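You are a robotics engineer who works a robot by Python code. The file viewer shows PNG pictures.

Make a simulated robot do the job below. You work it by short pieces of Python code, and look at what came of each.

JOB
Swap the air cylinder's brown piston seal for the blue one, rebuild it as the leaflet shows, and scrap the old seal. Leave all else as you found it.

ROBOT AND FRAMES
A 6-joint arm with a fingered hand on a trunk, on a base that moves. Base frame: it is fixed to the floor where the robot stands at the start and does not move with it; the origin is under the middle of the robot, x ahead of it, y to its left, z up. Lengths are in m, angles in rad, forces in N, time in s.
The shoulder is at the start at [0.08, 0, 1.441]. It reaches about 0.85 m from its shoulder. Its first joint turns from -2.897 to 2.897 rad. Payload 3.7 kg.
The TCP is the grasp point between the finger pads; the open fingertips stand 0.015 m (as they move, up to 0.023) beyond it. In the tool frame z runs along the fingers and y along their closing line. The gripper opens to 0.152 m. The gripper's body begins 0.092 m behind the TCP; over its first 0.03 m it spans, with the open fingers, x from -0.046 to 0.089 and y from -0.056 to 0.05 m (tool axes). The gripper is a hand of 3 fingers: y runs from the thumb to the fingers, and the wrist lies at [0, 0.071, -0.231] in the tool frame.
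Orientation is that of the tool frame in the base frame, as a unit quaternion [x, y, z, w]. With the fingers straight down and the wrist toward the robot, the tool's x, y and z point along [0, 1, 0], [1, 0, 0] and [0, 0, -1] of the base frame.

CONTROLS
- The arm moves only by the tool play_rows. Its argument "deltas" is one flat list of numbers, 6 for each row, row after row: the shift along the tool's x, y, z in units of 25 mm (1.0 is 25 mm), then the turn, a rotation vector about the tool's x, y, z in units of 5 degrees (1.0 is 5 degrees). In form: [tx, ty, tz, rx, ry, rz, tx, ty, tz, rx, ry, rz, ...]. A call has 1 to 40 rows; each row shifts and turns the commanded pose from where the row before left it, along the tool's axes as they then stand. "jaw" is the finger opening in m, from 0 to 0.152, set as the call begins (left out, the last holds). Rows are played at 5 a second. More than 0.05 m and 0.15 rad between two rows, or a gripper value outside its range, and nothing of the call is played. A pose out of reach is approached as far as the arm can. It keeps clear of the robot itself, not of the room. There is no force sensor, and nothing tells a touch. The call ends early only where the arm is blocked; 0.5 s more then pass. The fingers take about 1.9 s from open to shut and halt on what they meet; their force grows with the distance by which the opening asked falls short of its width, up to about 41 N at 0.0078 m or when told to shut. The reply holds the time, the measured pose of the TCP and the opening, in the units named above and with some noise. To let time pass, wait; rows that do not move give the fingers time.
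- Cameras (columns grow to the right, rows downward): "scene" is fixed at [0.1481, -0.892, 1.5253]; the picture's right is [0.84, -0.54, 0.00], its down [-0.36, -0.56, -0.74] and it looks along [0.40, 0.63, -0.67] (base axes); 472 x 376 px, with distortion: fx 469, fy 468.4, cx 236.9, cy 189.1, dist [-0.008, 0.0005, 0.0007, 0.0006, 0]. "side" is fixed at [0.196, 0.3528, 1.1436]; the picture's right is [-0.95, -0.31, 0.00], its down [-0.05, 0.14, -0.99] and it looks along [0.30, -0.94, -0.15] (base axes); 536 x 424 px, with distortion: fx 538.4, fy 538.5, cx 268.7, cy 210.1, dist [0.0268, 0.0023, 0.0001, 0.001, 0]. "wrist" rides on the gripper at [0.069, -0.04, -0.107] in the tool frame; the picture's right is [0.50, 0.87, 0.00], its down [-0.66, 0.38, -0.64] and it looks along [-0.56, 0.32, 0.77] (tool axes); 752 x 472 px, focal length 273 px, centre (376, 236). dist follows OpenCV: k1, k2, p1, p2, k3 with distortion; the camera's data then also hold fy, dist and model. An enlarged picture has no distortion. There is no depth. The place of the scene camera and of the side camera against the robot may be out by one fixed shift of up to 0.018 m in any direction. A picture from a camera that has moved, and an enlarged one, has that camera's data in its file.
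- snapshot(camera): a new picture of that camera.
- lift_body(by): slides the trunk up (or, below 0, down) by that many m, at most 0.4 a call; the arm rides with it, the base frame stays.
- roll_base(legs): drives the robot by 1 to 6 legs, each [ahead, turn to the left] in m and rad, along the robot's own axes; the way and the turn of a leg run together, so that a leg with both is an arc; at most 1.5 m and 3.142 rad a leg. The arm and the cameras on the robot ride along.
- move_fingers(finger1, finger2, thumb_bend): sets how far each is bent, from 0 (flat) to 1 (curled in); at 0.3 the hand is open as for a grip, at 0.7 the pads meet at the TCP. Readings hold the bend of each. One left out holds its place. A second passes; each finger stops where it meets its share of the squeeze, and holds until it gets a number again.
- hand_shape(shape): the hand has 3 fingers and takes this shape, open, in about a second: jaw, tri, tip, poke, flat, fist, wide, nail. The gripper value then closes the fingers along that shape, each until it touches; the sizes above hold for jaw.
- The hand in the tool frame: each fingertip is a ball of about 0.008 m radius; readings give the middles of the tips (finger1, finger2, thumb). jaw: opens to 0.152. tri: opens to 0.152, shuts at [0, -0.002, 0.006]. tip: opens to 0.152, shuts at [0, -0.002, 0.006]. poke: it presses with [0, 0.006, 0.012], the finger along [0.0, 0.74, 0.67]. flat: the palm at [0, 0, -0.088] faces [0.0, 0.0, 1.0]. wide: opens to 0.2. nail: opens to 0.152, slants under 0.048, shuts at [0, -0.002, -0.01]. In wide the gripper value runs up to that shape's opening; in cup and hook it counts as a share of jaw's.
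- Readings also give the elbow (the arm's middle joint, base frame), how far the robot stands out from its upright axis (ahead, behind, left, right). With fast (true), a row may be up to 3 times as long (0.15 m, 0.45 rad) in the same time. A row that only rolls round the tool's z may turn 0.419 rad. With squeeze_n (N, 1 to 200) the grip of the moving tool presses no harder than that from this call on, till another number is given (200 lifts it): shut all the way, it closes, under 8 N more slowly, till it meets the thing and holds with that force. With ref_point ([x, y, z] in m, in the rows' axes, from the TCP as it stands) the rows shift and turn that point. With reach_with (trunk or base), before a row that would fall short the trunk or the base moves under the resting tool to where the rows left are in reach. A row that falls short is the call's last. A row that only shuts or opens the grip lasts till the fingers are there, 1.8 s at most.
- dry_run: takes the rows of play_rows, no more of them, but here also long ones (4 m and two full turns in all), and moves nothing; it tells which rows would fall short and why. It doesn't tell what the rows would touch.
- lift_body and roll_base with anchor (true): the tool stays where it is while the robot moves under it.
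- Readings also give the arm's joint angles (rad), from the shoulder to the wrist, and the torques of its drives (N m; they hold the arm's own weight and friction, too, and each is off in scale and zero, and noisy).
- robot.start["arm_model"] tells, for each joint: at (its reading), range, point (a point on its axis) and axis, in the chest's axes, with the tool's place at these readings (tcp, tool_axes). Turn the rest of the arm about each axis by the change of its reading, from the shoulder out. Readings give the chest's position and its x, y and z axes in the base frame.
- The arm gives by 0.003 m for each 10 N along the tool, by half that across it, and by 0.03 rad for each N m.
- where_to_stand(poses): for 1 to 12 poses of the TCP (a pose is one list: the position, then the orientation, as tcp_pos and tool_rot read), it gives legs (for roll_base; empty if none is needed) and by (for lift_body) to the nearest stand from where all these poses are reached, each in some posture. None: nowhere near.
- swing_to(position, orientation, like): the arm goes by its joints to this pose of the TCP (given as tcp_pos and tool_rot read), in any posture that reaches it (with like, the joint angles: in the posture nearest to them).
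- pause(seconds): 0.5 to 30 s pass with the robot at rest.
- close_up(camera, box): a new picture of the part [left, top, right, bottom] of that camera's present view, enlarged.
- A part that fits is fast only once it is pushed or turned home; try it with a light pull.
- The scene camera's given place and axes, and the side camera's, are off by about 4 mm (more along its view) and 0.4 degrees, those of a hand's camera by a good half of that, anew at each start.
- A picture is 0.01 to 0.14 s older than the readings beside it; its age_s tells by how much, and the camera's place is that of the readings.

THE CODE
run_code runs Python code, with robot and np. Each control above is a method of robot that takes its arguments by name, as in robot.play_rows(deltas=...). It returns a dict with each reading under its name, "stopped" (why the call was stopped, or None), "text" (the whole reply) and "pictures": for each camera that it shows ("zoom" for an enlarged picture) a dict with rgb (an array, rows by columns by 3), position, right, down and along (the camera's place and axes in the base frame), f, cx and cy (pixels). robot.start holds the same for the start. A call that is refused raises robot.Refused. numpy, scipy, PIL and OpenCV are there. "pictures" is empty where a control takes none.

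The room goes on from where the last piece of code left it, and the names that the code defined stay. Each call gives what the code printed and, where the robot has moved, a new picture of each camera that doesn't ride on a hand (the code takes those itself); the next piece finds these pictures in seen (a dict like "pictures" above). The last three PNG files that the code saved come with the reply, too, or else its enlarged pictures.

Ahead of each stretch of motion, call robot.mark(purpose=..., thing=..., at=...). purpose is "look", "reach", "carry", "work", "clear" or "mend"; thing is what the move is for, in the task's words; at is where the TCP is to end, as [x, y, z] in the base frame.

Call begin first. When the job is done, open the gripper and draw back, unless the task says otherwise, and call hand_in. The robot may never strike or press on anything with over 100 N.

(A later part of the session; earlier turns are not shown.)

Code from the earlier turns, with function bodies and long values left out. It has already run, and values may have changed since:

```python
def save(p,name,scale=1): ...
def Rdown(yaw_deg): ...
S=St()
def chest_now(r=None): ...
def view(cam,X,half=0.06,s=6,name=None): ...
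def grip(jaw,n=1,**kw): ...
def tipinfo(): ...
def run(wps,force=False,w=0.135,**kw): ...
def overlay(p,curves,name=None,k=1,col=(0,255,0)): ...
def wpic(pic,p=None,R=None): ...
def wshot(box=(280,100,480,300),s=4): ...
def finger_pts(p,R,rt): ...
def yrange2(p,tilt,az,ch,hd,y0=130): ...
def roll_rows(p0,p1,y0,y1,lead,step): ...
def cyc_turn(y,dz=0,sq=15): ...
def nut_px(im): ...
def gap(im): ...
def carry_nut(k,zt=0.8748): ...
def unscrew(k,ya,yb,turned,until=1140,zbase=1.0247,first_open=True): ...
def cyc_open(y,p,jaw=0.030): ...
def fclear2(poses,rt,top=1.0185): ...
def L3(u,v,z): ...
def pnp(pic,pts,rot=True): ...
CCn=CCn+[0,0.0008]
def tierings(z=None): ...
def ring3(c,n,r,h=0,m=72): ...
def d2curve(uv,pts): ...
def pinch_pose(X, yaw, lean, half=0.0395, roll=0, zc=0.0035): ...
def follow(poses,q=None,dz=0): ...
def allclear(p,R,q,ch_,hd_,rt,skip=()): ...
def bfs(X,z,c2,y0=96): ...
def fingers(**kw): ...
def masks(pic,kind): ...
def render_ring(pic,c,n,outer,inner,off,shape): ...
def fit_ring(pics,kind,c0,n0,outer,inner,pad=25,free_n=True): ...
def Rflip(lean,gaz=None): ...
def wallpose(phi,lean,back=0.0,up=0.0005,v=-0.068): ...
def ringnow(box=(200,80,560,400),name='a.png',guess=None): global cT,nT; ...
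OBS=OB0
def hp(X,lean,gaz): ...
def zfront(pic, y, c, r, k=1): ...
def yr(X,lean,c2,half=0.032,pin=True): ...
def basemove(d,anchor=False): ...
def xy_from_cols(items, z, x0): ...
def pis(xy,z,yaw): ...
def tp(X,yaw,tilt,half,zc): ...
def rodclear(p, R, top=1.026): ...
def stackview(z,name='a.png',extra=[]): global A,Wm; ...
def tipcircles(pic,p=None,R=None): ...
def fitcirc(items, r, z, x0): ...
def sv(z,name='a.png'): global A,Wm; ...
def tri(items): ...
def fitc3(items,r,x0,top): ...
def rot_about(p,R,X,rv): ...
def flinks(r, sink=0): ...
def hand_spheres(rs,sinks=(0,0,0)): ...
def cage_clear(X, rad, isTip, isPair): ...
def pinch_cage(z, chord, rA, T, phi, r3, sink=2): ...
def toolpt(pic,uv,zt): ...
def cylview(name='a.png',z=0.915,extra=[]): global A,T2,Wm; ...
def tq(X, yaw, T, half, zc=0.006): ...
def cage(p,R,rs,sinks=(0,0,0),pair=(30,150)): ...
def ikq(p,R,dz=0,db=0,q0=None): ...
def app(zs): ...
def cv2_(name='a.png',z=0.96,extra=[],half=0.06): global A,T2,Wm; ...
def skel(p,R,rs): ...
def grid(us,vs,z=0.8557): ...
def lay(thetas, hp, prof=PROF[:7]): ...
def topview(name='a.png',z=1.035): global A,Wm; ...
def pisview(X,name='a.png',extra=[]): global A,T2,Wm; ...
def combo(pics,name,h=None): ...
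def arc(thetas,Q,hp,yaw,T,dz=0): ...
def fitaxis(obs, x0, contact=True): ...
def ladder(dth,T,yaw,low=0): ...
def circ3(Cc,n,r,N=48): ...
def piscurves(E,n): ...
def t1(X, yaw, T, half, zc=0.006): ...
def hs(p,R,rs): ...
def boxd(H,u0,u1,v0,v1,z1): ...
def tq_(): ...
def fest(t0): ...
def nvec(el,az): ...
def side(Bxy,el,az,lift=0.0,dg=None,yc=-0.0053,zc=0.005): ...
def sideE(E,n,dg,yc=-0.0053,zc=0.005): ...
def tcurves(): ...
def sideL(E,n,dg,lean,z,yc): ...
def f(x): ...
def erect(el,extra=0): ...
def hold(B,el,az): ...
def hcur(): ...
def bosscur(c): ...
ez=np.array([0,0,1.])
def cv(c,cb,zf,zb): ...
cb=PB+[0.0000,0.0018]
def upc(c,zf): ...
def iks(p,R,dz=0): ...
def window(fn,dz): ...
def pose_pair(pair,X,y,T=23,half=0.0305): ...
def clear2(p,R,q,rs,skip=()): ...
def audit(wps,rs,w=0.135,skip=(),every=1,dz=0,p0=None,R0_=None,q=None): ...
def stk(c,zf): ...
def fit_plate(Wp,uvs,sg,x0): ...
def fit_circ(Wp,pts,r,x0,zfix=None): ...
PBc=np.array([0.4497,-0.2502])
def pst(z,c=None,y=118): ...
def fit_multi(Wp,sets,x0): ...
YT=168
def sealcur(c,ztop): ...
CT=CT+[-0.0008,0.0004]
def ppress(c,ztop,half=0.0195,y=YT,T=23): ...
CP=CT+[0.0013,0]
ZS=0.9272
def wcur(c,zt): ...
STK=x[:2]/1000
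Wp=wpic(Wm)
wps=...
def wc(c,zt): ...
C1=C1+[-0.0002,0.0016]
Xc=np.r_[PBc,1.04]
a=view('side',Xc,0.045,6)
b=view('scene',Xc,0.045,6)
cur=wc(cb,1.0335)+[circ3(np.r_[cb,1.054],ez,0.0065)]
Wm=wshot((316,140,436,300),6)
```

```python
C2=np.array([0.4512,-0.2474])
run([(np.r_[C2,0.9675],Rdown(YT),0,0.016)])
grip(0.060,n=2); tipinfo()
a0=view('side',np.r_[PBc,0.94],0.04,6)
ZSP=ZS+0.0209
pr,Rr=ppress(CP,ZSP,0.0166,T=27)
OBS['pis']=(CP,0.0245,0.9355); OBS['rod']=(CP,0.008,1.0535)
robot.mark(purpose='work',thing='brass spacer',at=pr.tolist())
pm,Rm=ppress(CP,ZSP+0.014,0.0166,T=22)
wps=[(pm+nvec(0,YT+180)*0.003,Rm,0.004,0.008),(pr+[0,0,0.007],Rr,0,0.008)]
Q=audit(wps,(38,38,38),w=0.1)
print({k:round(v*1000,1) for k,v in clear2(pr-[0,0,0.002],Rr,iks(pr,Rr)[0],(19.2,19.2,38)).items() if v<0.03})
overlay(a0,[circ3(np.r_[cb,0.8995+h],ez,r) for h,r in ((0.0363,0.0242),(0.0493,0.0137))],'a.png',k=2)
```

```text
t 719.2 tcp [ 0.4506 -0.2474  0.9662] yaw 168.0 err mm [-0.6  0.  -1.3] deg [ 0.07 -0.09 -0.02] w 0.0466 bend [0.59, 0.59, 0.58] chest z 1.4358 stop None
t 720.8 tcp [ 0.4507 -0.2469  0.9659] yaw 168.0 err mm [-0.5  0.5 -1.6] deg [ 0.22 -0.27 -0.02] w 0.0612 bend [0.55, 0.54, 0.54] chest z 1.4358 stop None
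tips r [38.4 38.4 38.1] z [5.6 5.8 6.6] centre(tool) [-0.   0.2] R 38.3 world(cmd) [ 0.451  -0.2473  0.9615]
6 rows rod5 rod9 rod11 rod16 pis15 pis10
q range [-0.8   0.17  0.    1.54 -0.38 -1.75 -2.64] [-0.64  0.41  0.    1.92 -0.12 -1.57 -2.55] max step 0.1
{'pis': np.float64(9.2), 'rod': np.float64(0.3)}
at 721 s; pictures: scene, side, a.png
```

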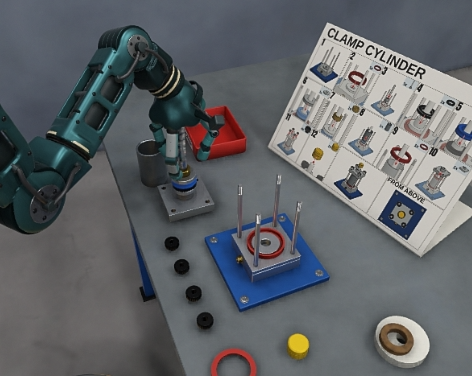

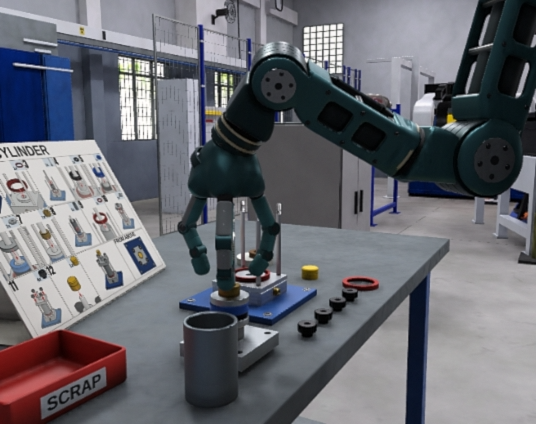

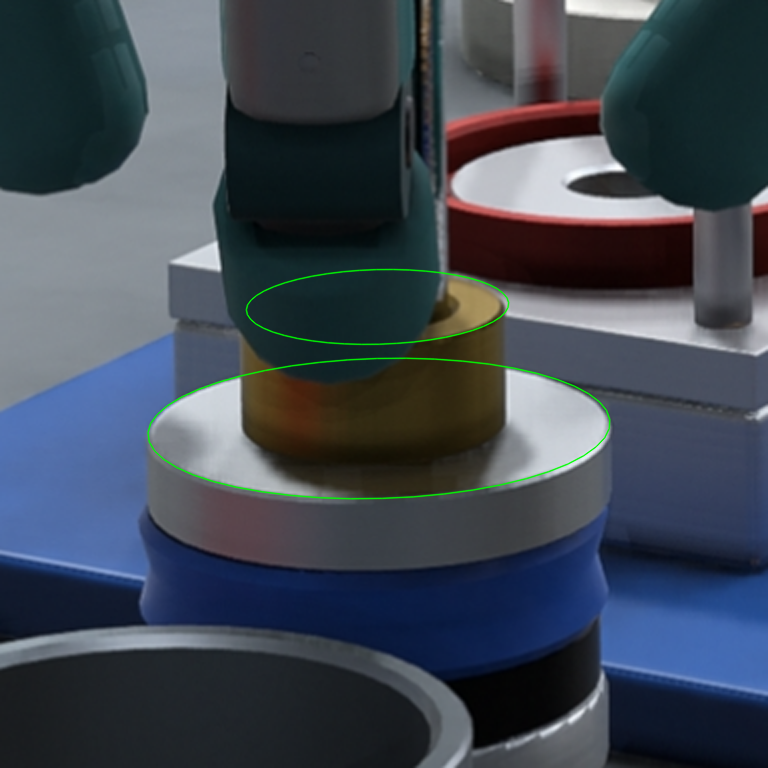

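```python
run(wps,w=0.1,squeeze_n=200)
fingers(finger1=0.637,finger2=0.637); tipinfo(); t0=tq_()
a=view('side',np.r_[PBc,0.95],0.04,6); b=view('scene',np.r_[PBc,0.95],0.04,6)
combo([overlay(a,[],k=1.8),overlay(b,[],k=2.5)],'a.png')
Wm=wshot((326,130,466,300),6); Wp=wpic(Wm); overlay(Wp,[circ3(np.r_[CP,z],ez,r) for z,r in ((ZSP,0.0137),(ZSP-0.013,0.0242),(ZSP+0.02,0.0078))],'b.png')
```

```text
t 722.4 tcp [ 0.4625 -0.25    0.9628] yaw 168.3 err mm [-1.6 -0.7 -0.8] deg [ 0.37 -0.15  0.05] w 0.062 bend [0.54, 0.54, 0.54] chest z 1.4358 stop None
t 723.2 tcp [ 0.4624 -0.2502  0.9629] yaw 168.3 err mm [-1.7 -0.9 -0.7] deg [ 0.36 -0.31  0.05] w 0.038 bend [0.63, 0.63, 0.54] chest z 1.4358 stop None
tips mm [[19.1, 11.0, 6.3], [-18.8, 11.6, 6.8], [0.1, -37.8, 6.2]] chord 52.9
tips r [22.  22.1 37.8] z [6.3 6.8 6.2] centre(tool) [-0.2 -9.6] R 28.2 world(cmd) [ 0.4696 -0.2503  0.9536]
at 723 s; pictures: scene, side, a.png, b.png
```

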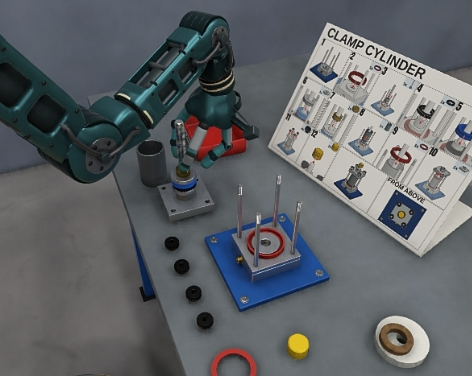

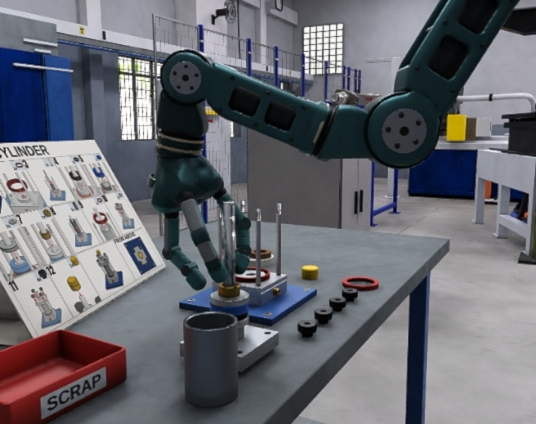

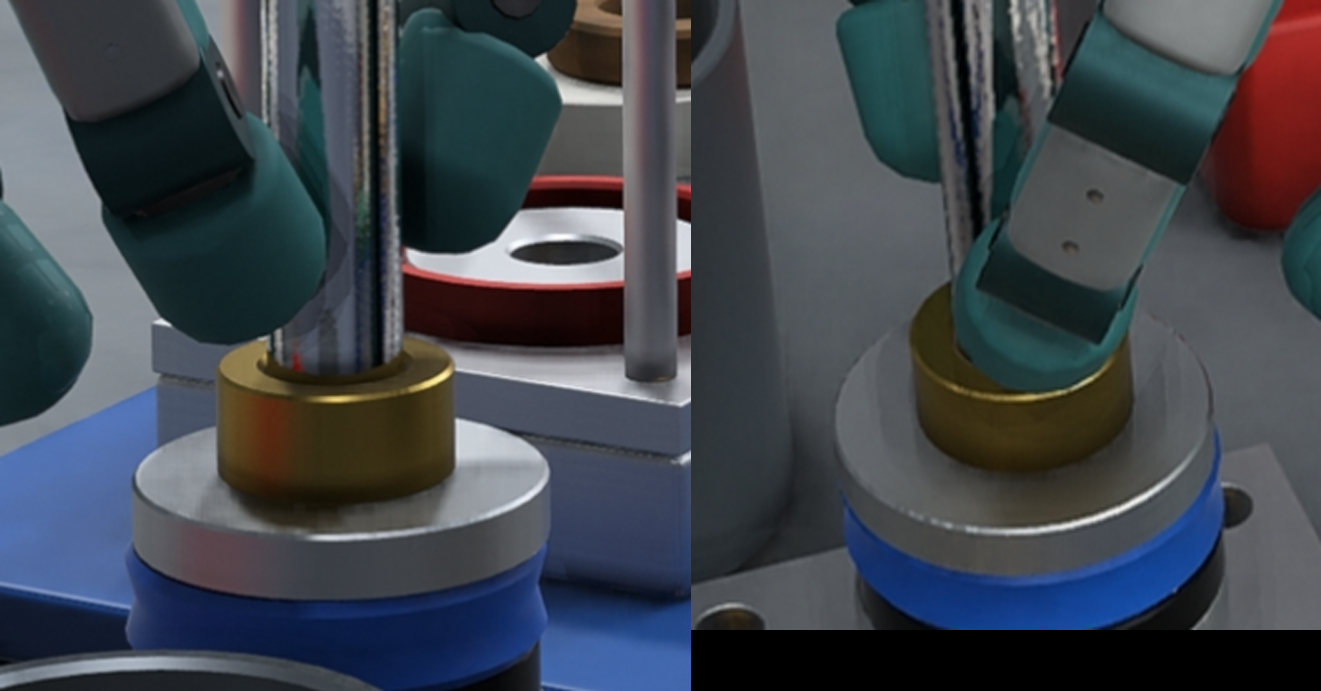

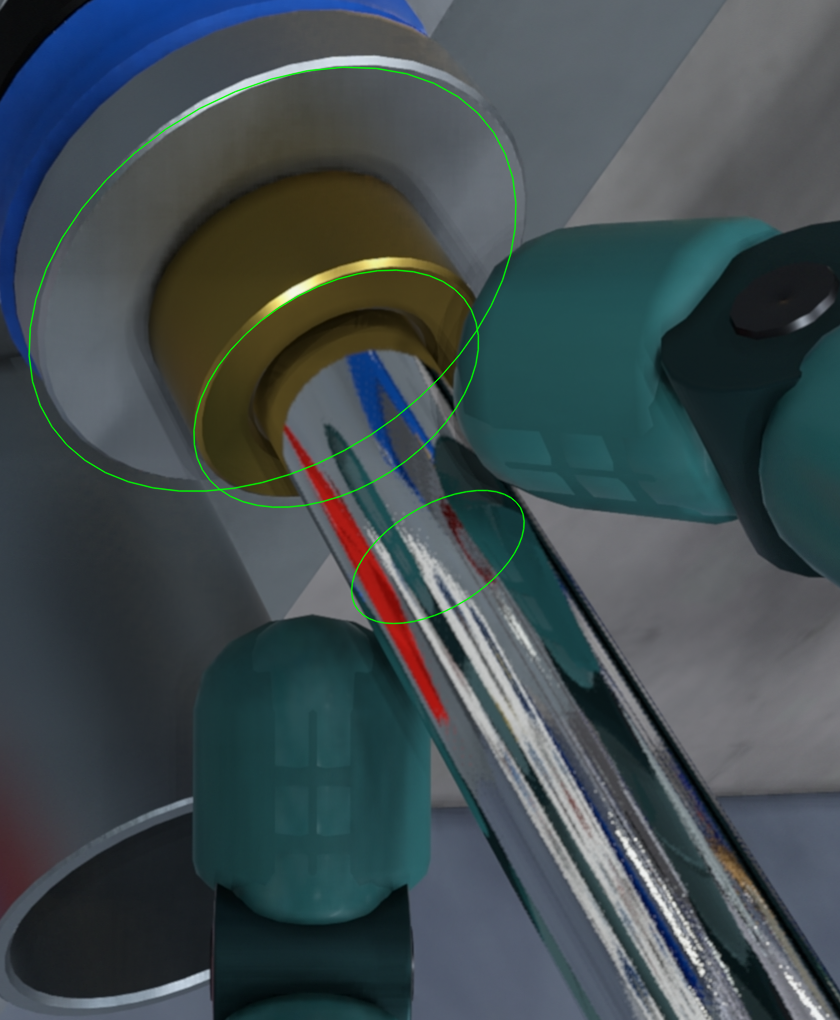

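```python
fingers(finger1=0.651,finger2=0.651); tipinfo(); t0=tq_()
p0=S.p.copy()
run([(p0+[0,0,-0.007],S.R,0.002,0.005),(p0+[0,0,-0.0165],S.R,0,0.003)]); tipinfo(); print(tq_(),'force on the part',fest(t0).round(1))
a=view('side',np.r_[PBc,0.95],0.04,6); b=view('scene',np.r_[PBc,0.95],0.04,6)
combo([overlay(a,[],k=1.8),overlay(b,[],k=2.5)],'a.png')
```

```text
t 725.2 tcp [ 0.4648 -0.25    0.9623] yaw 168.4 err mm [ 0.7 -0.7 -1.3] deg [ 0.44 -0.42  0.11] w 0.0362 bend [0.64, 0.65, 0.54] chest z 1.4358 stop None
tips mm [[16.6, 10.6, 6.9], [-15.3, 9.3, 5.8], [0.1, -37.8, 6.2]] chord 49.6
tips r [19.7 17.9 37.8] z [6.9 5.8 6.2] centre(tool) [  1.5 -11.3] R 26.6 world(cmd) [ 0.4708 -0.2523  0.9529]
t 726.7 tcp [ 0.4655 -0.251   0.9554] yaw 168.2 err mm [ 1.4 -1.7  8.3] deg [-0.04 -0.35  0.14] w 0.0334 bend [0.65, 0.65, 0.54] chest z 1.4359 stop None
tips r [15.5 17.9 37.8] z [8.  5.8 6.2] centre(tool) [ -2.3 -12.5] R 25.4 world(cmd) [ 0.4725 -0.2487  0.9355]
[-1.36  5.19 -0.15  0.15  0.68  2.06  0.77] force on the part [  6.3   7.5 -26.7]
at 727 s; pictures: scene, side, a.png
```

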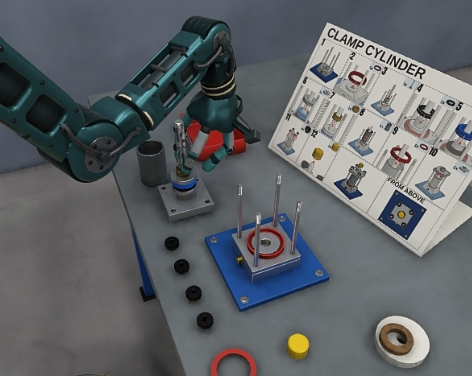

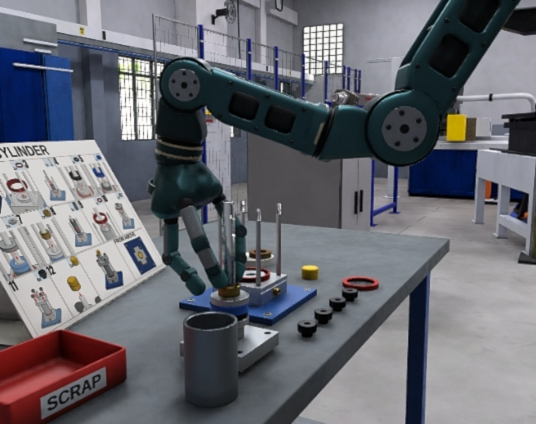

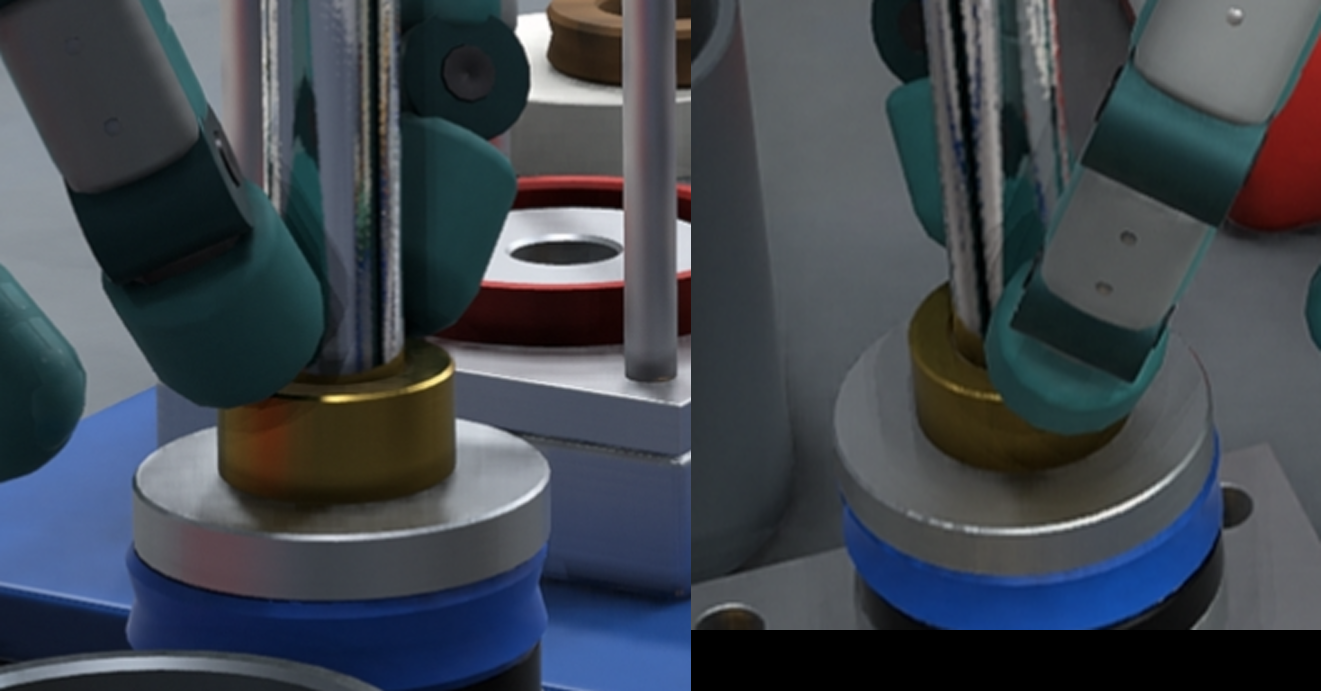

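```python
run([(p0+[0,0,-0.005],S.R,0,0.005)])
pq,Rq=tq(np.r_[CP,ZS-0.0058],YT,27,0.030,0.006)
run([(np.r_[pq[:2]*0.5+S.p[:2]*0.5,S.p[2]-0.002],Rq,0.001,0.003),(pq+[0,0,0.024],Rq,0.004,0.006),(pq,Rq,0,0.008)],jaw=0.072,squeeze_n=30); tipinfo()
fingers(finger1=0.61,finger2=0.61); tipinfo(); t0=tq_()
run([(S.p+[0,0,0.007],S.R,0,0.003)]); tipinfo()
a=view('side',np.r_[PBc,0.93],0.05,6); b=view('scene',np.r_[PBc,0.92],0.05,6)
cur=[circ3(np.r_[cb,0.8995+h],ez,r) for h,r in ((0,0.024),(0.0363,0.0242),(0.0493,0.0137))]
combo([overlay(a,cur,k=1.5),overlay(b,cur,k=2)],'a.png')
Wm=wshot((286,110,486,330),4); save(Wm,'b.png')
```

```text
t 727.8 tcp [ 0.4627 -0.2502  0.9565] yaw 168.4 err mm [-1.4 -0.9 -2.1] deg [ 0.32 -0.23  0.23] w 0.0337 bend [0.65, 0.65, 0.54] chest z 1.4347 stop None
t 729.9 tcp [ 0.4705 -0.2514  0.9175] yaw 168.3 err mm [-0.6 -0.6 -1.4] deg [ 0.36 -0.31  0.05] w 0.0721 bend [0.51, 0.51, 0.51] chest z 1.4348 stop None
tips r [45.3 44.4 45.1] z [6.4 6.1 6.9] centre(tool) [ 0.5 -0.2] R 44.9 world(cmd) [ 0.4683 -0.2507  0.913 ]
t 730.7 tcp [ 0.4704 -0.2506  0.9202] yaw 168.4 err mm [-0.7  0.2  1.3] deg [ 0.44 -0.42  0.11] w 0.0546 bend [0.55, 0.56, 0.51] chest z 1.4348 stop None
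tips mm [[31.7, 18.0, 8.3], [-29.5, 17.1, 8.8], [-0.3, -43.8, 6.2]] chord 67.6
tips r [36.5 34.1 43.8] z [8.3 8.8 6.2] centre(tool) [ 1.4 -5.5] R 38.3 world(cmd) [ 0.4721 -0.2525  0.9095]
t 731.6 tcp [ 0.471  -0.2508  0.9221] yaw 168.2 err mm [-0.1 -0.  -3.8] deg [ 0.2  -0.29  0.09] w 0.0551 bend [0.54, 0.56, 0.51] chest z 1.4352 stop None
tips r [35.5 34.1 43.8] z [9.3 8.8 6.2] centre(tool) [ 0.9 -5.8] R 38.0 world(cmd) [ 0.4723 -0.2519  0.916 ]
at 732 s; pictures: scene, side, a.png, b.png
```

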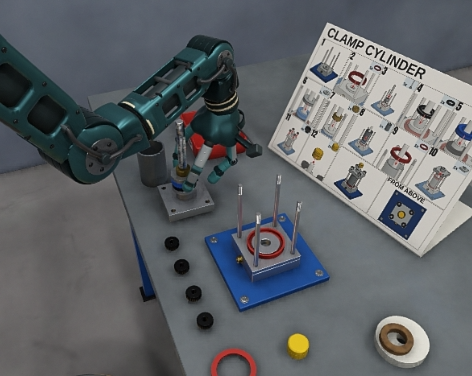

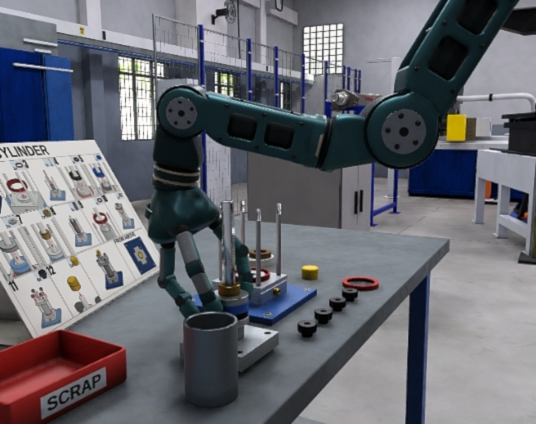

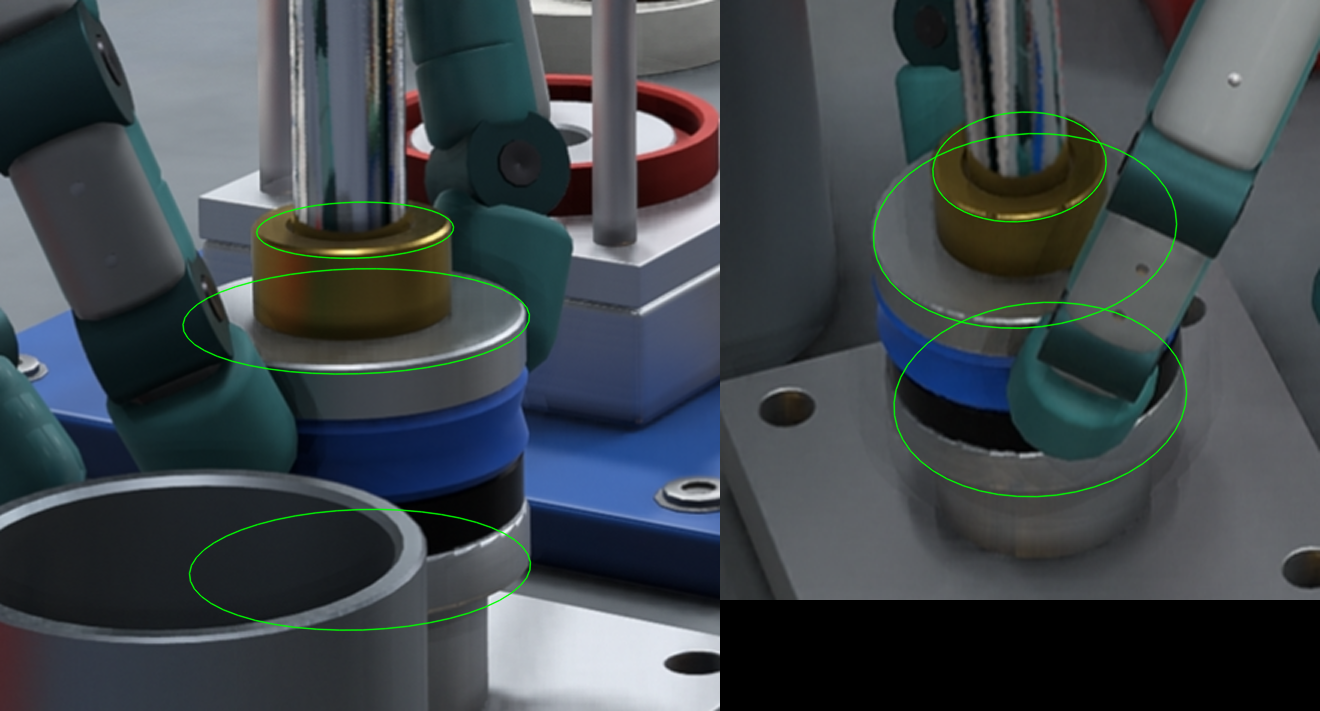

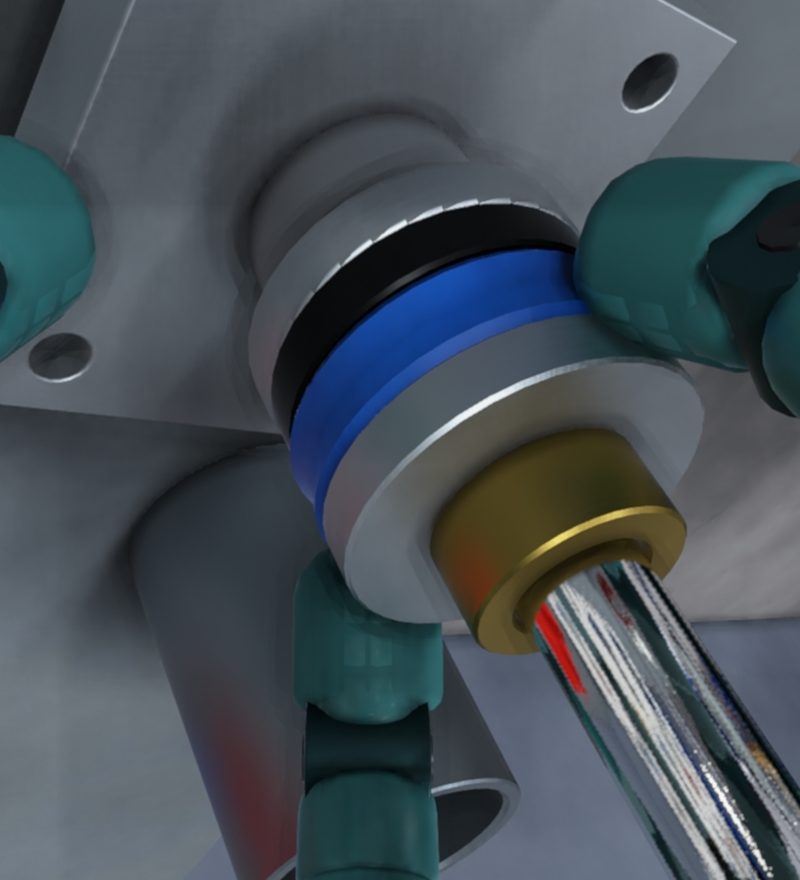

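```python
run([(S.p+[0,0,0.004],S.R,0,0.003)]); tipinfo()
a=view('side',np.r_[PBc,0.93],0.05,6); b=view('scene',np.r_[PBc,0.92],0.05,6)
combo([overlay(a,cur,k=1.5),overlay(b,cur,k=2)],'a.png')
```

```text
t 732.5 tcp [ 0.4711 -0.2521  0.9263] yaw 168.2 err mm [ 0.  -1.3 -3.6] deg [ 0.18 -0.45  0.08] w 0.0546 bend [0.54, 0.56, 0.51] chest z 1.4353 stop None
tips r [35.5 34.1 43.8] z [9.3 8.8 6.2] centre(tool) [ 0.9 -5.8] R 38.0 world(cmd) [ 0.4723 -0.2519  0.92  ]
at 732 s; pictures: scene, side, a.png
```

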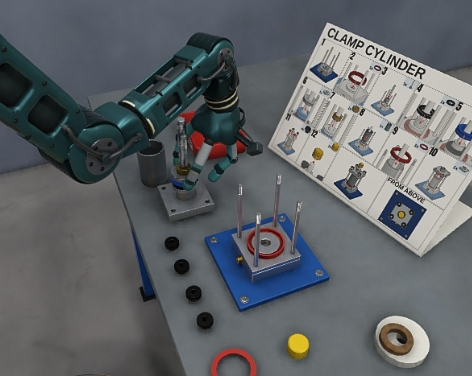

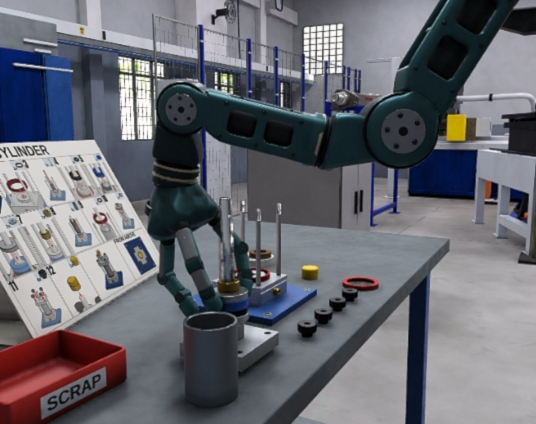

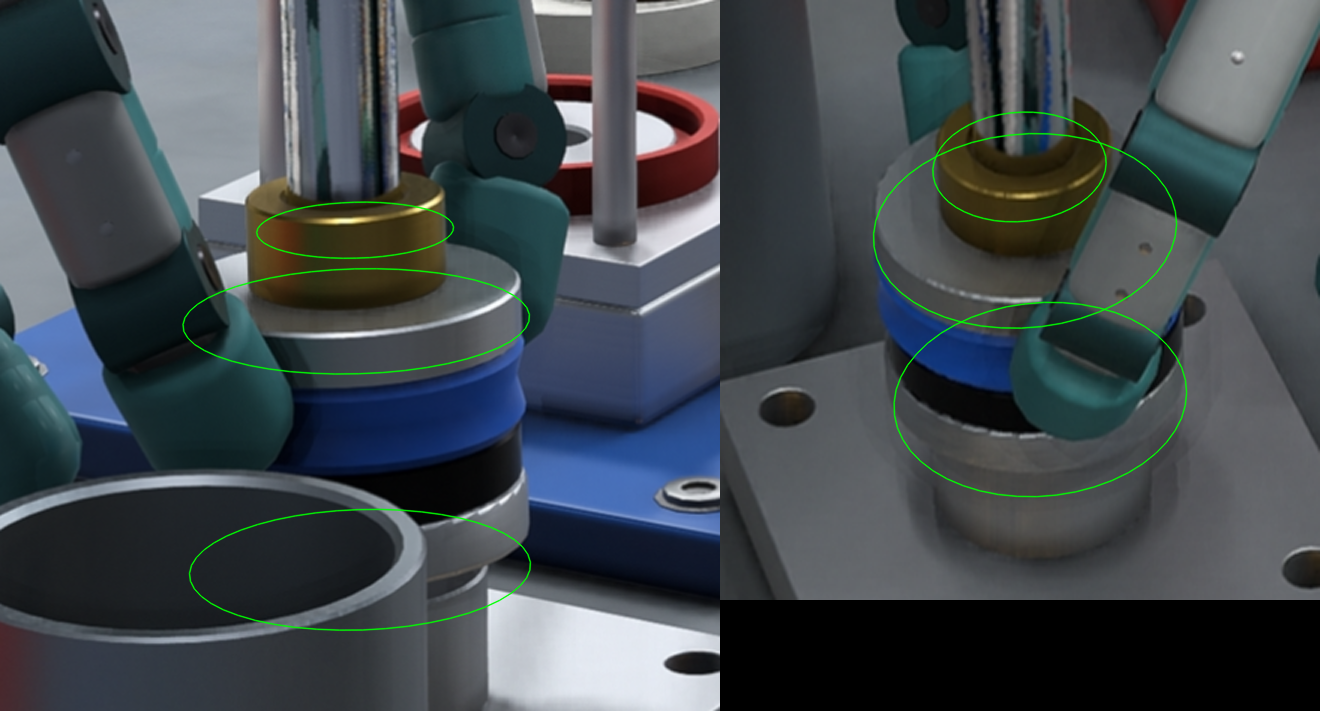

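```python
run([(S.p+[-0.0005,0,-0.0105],S.R,0,0.004)])
grip(0.078,n=3); tipinfo()
robot.mark(purpose='reach',thing='piston rod',at=[C2[0],C2[1],1.039])
ch,hd=chest_now(); OBS['pis']=(CP,0.0245,0.9355)
wps=[(S.p+nvec(0,YT+180)*0.004+[0,0,0.045],S.R,0.015,0.014),(np.r_[C2,1.039],Rdown(162),0,0.02)]
Q=audit(wps,(46,46,46))
run(wps); tipinfo()
Xc=np.r_[PBc,1.04]
a=view('side',Xc,0.06,5); Wm=wshot((276,100,476,320),4); Wp=wpic(Wm)
combo([overlay(a,[circ3(np.r_[cb,1.054],ez,0.0065)]),overlay(Wp,[circ3(np.r_[C2,z],ez,r) for z,r in ((1.053,0.0065),(1.034,0.0078),(0.948,0.0137))])],'a.png')
```

```text
t 733.6 tcp [ 0.4694 -0.2498  0.9206] yaw 168.2 err mm [-1.2  1.   1.2] deg [ 0.2  -0.29  0.09] w 0.0549 bend [0.54, 0.56, 0.51] chest z 1.436 stop None
t 735.3 tcp [ 0.4701 -0.2509  0.918 ] yaw 168.2 err mm [-0.5 -0.1 -1.4] deg [ 0.2  -0.29  0.09] w 0.0789 bend [0.49, 0.49, 0.49] chest z 1.436 stop None
tips r [48.2 47.3 48.2] z [7.9 7.2 5.8] centre(tool) [ 0.5 -0.3] R 47.9 world(cmd) [ 0.4676 -0.2507  0.913 ]
8 rows pis7 pis13 rod18 rod24 rod25 rod27 rod29 rod28
q range [-0.86  0.24  0.    1.41 -0.52 -1.8  -2.64] [-0.63  0.42  0.    2.1  -0.11 -1.63 -2.55] max step 0.16
t 737.4 tcp [ 0.4499 -0.2473  1.0385] yaw 162.2 err mm [-1.3  0.1 -0.5] deg [ 0.57 -0.01  0.18] w 0.0784 bend [0.49, 0.49, 0.49] chest z 1.436 stop None
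tips r [48.2 47.3 48.2] z [7.9 7.2 5.8] centre(tool) [ 0.5 -0.3] R 47.9 world(cmd) [ 0.4514 -0.248   1.032 ]
at 737 s; pictures: scene, side, a.png
```

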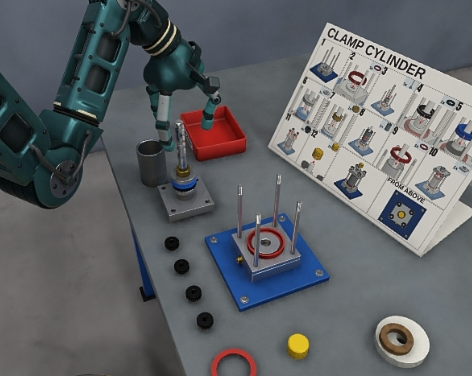

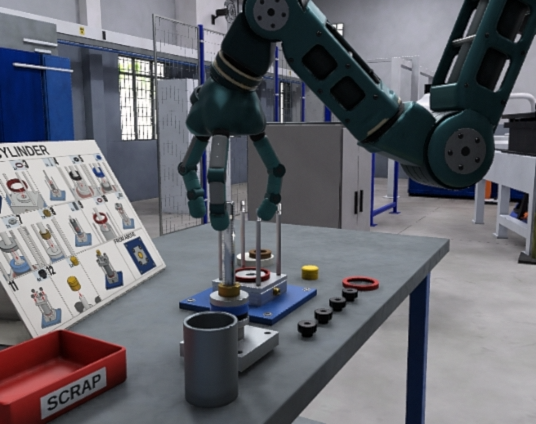

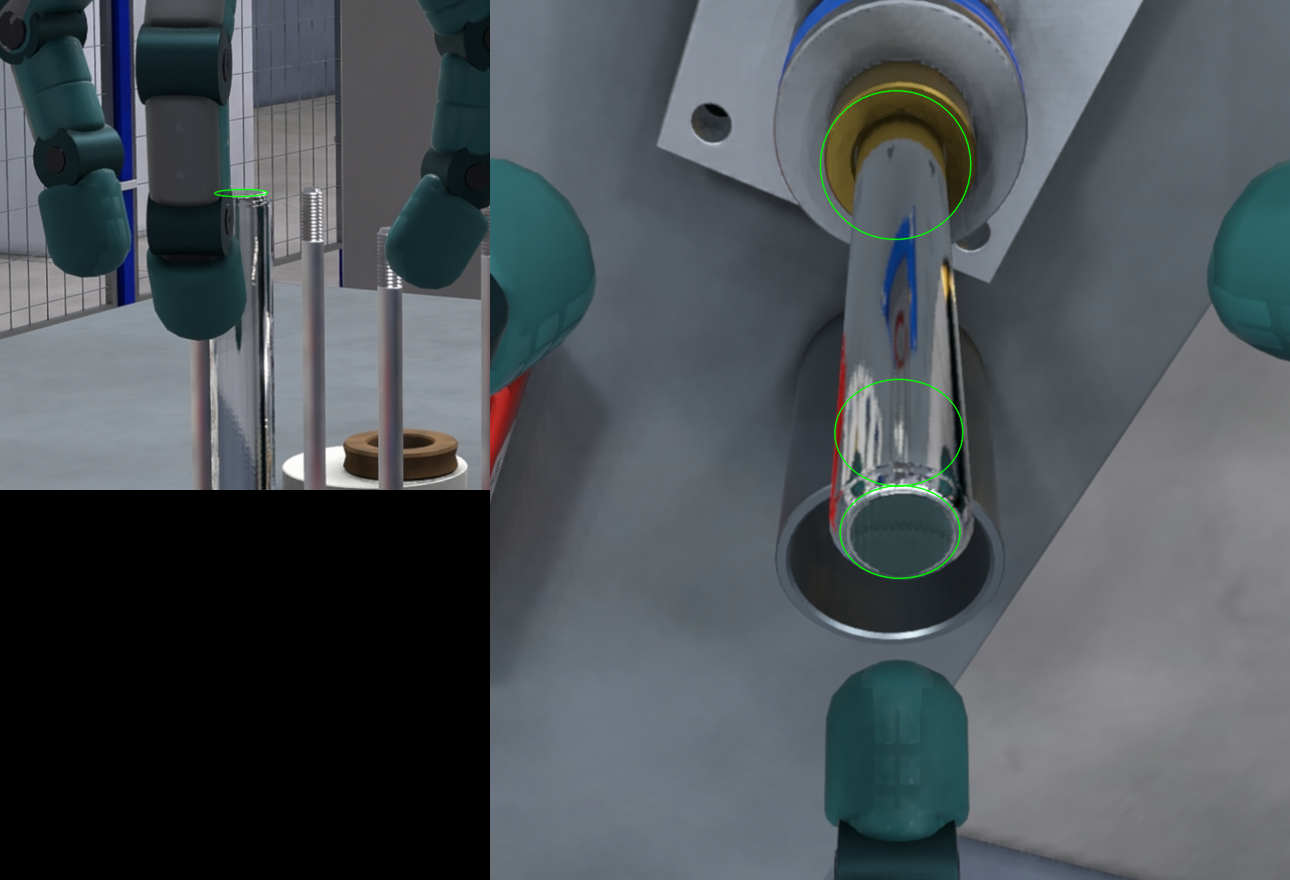

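```python
grip(0.004,n=2,squeeze_n=30); tipinfo()
robot.mark(purpose='carry',thing='piston',at=[CCn[0],CCn[1],1.042])
OBS.pop('pis'); OBS.pop('rod')
wps=[(np.r_[C2,1.078],Rdown(162),0.012,0.012),(L3(-0.01,0.125,1.078),Rdown(152),0.02,0.022),(L3(0,0.078,1.078),Rdown(146),0,0.015)]
Q=audit(wps,(16,16,16))
run(wps); tipinfo()
Xc=L3(0,0.05,0.97)
T1=view('side',Xc,0.11,5); T2=view('scene',Xc,0.11,6); Wm=wshot((256,40,496,300),4); Wp=wpic(Wm)
def pc_(c,zf): return [circ3(np.r_[c,zf+h],ez,r) for h,r in ((0,0.024),(0.0363,0.0242),(0.0493,0.0137))]
ties=[circ3(L3(a*0.0346,b*0.0346,1.0203),ez,0.003) for a in (1,-1) for b in (1,-1)]
cur=pc_(S.p[:2],S.p[2]-0.1395)+ties+[circ3(np.r_[CCn,0.9035],ez,0.009)]
combo([overlay(T1,cur),overlay(T2,cur)],'a.png'); overlay(Wp,cur,'b.png')
```

```text
t 740.7 tcp [ 0.4516 -0.2479  1.0381] yaw 162.2 err mm [ 0.4 -0.5 -0.9] deg [ 0.55 -0.17  0.18] w 0.0129 bend [0.68, 0.68, 0.67] chest z 1.4358 stop None
tips r [13.9 12.4  9.9] z [5.  5.3 5.3] centre(tool) [0.7 2.3] R 12.2 world(cmd) [ 0.4488 -0.2474  1.0338]
11 rows barr107 barr118 barr130 cyl122 cyl104 cyl88 cyl72 cyl59 cyl50 cyl44 cyl42
q range [-0.86  0.26  0.    2.06 -0.54 -1.91 -2.67] [-0.46  0.37  0.    2.16 -0.47 -1.84 -2.57] max step 0.06
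t 743.5 tcp [ 0.5091 -0.384   1.0784] yaw 146.2 err mm [-1.6 -2.   0.4] deg [ 0.46 -0.14  0.21] w 0.0129 bend [0.68, 0.69, 0.67] chest z 1.4358 stop None
tips r [13.9 12.4  9.9] z [5.  5.3 5.3] centre(tool) [0.7 2.3] R 12.2 world(cmd) [ 0.5083 -0.3813  1.0728]
at 743 s; pictures: scene, side, a.png, b.png
```

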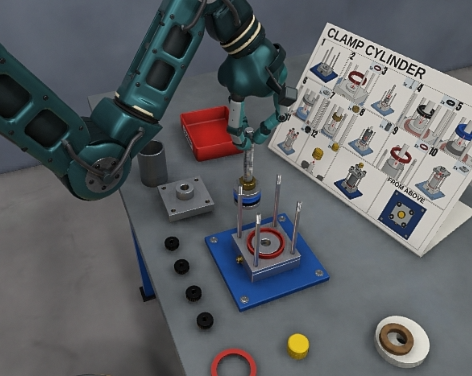

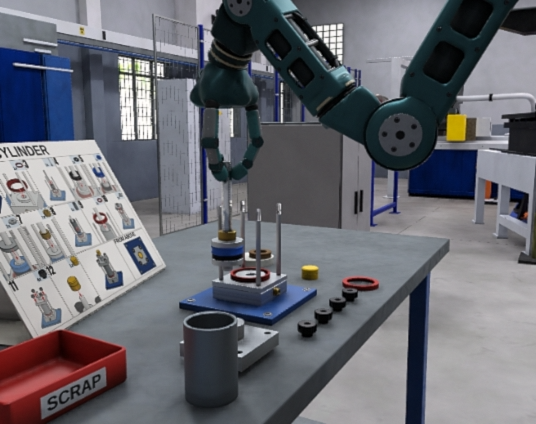

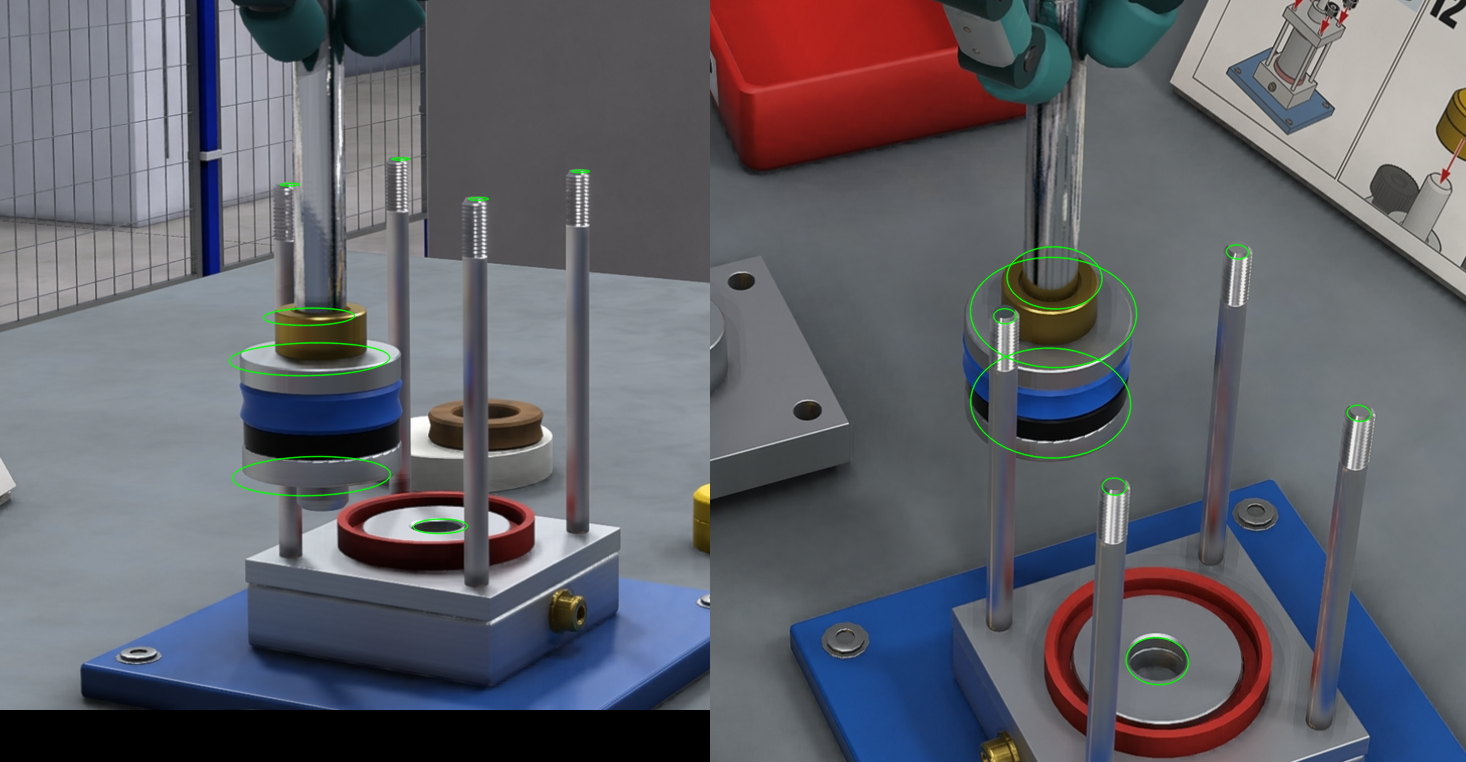

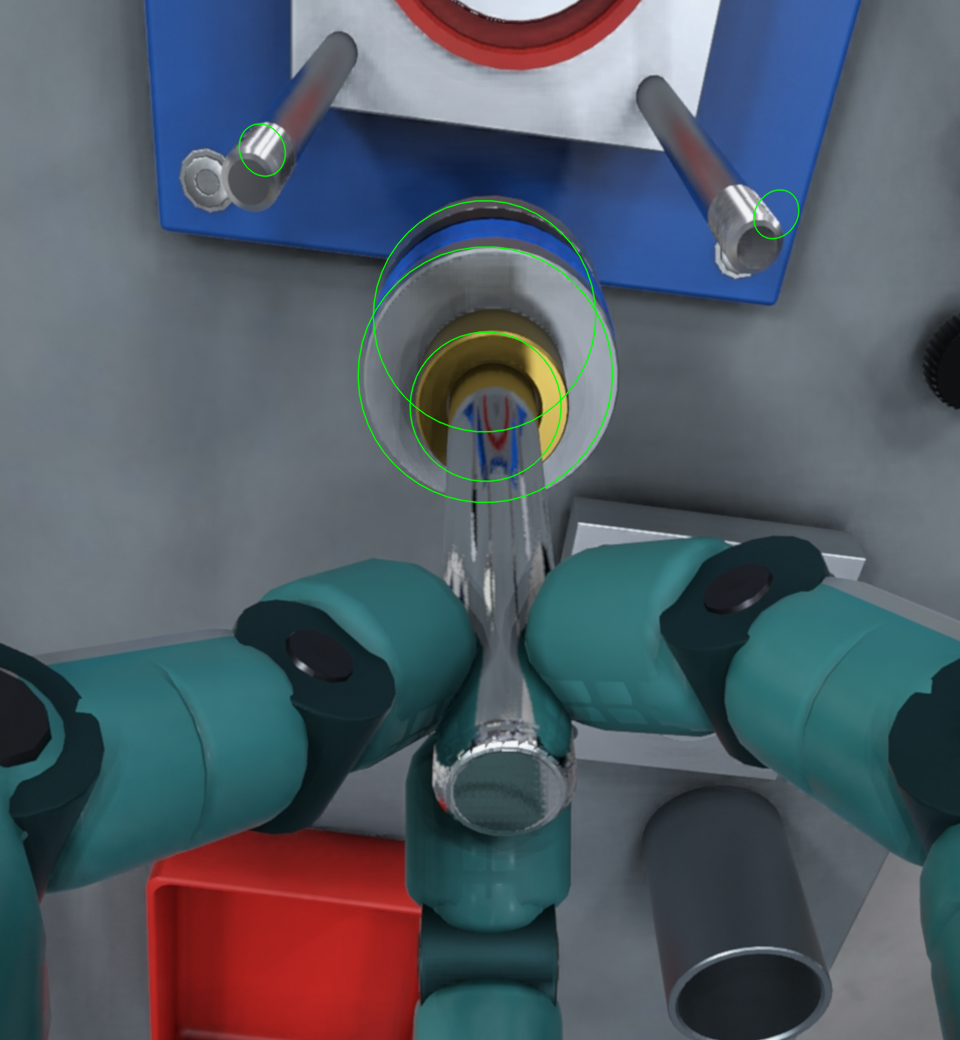

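```python
off=np.array([0.0032,0.0016,0])
run([(L3(0,0.066,1.078)+off,Rdown(145),0.003,0.006),(L3(0,0,1.076)+off,Rdown(142),0.005,0.012),(L3(0,0,1.060)+off,Rdown(142),0,0.007)]); tipinfo()
Xc=np.r_[CCn,0.925]
a=view('side',Xc,0.05,6); b=view('scene',Xc,0.05,6)
cur=[circ3(np.r_[CCn,z],ez,r) for z,r in ((0.921,0.024),(0.921+0.0363,0.0242),(0.9035,0.009),(0.9063,0.0322),(0.921-0.0102,0.0078))]
combo([overlay(a,cur,k=2),overlay(b,cur,k=2.2)],'a.png')
```

```text
t 745.8 tcp [ 0.4996 -0.4575  1.0595] yaw 142.1 err mm [-0.2 -0.4 -0.5] deg [ 0.15 -0.05  0.1 ] w 0.0129 bend [0.68, 0.69, 0.67] chest z 1.4358 stop None
tips r [13.9 12.4  9.9] z [5.  5.3 5.3] centre(tool) [0.7 2.3] R 12.2 world(cmd) [ 0.4975 -0.4563  1.0548]
at 746 s; pictures: scene, side, a.png
```

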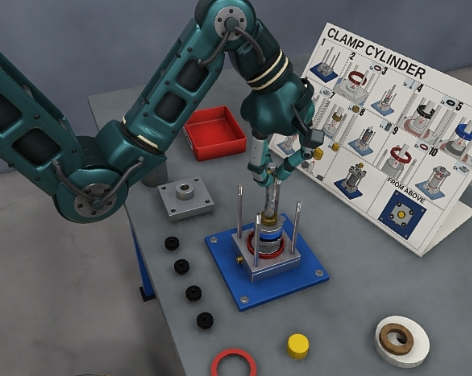

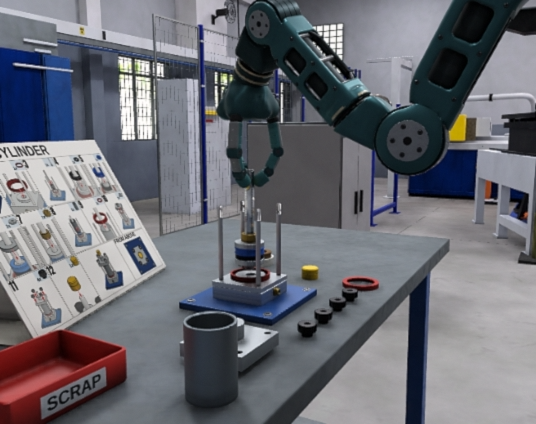

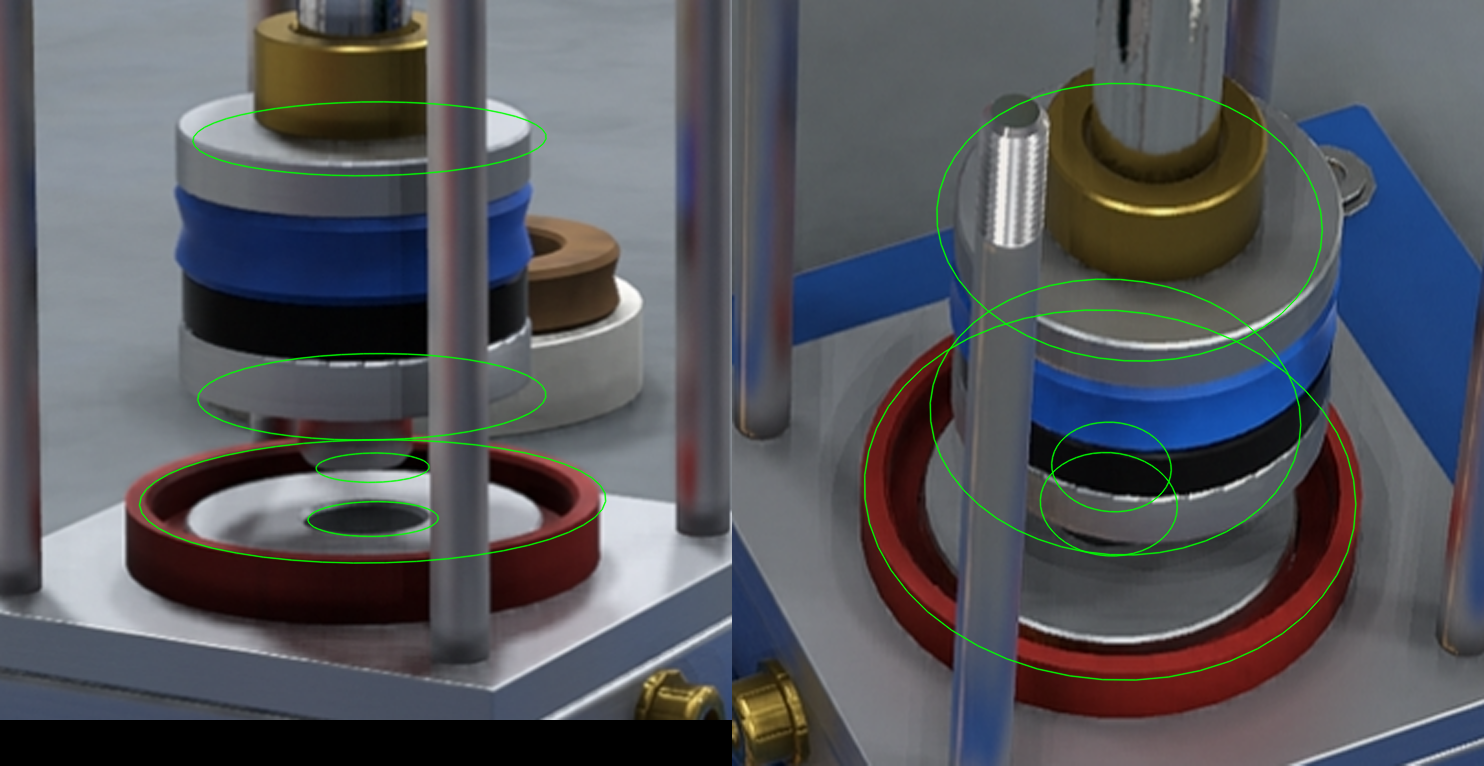

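```python
c0=S.p+[-0.0021,0.0019,0]
run([(c0+[0,0,-0.003],S.R,0.001,0.003),(c0+[0,0,-0.0185],S.R,0,0.004)]); t0=tq_(); tipinfo()
a=view('side',Xc,0.05,6); b=view('scene',Xc,0.05,6)
cur=[circ3(np.r_[CCn,z],ez,r) for z,r in ((0.9398,0.0242),(0.9528,0.0137),(0.9063,0.0322))]
combo([overlay(a,cur,k=2),overlay(b,cur,k=2.2)],'a.png')
```

```text
t 747.3 tcp [ 0.4978 -0.4565  1.0418] yaw 142.1 err mm [ 0.1 -1.3  0.3] deg [ 0.2  -0.16  0.1 ] w 0.0129 bend [0.68, 0.69, 0.67] chest z 1.4359 stop None
tips r [13.9 12.4  9.9] z [5.  5.3 5.3] centre(tool) [0.7 2.3] R 12.2 world(cmd) [ 0.4954 -0.4544  1.0363]
at 747 s; pictures: scene, side, a.png
```

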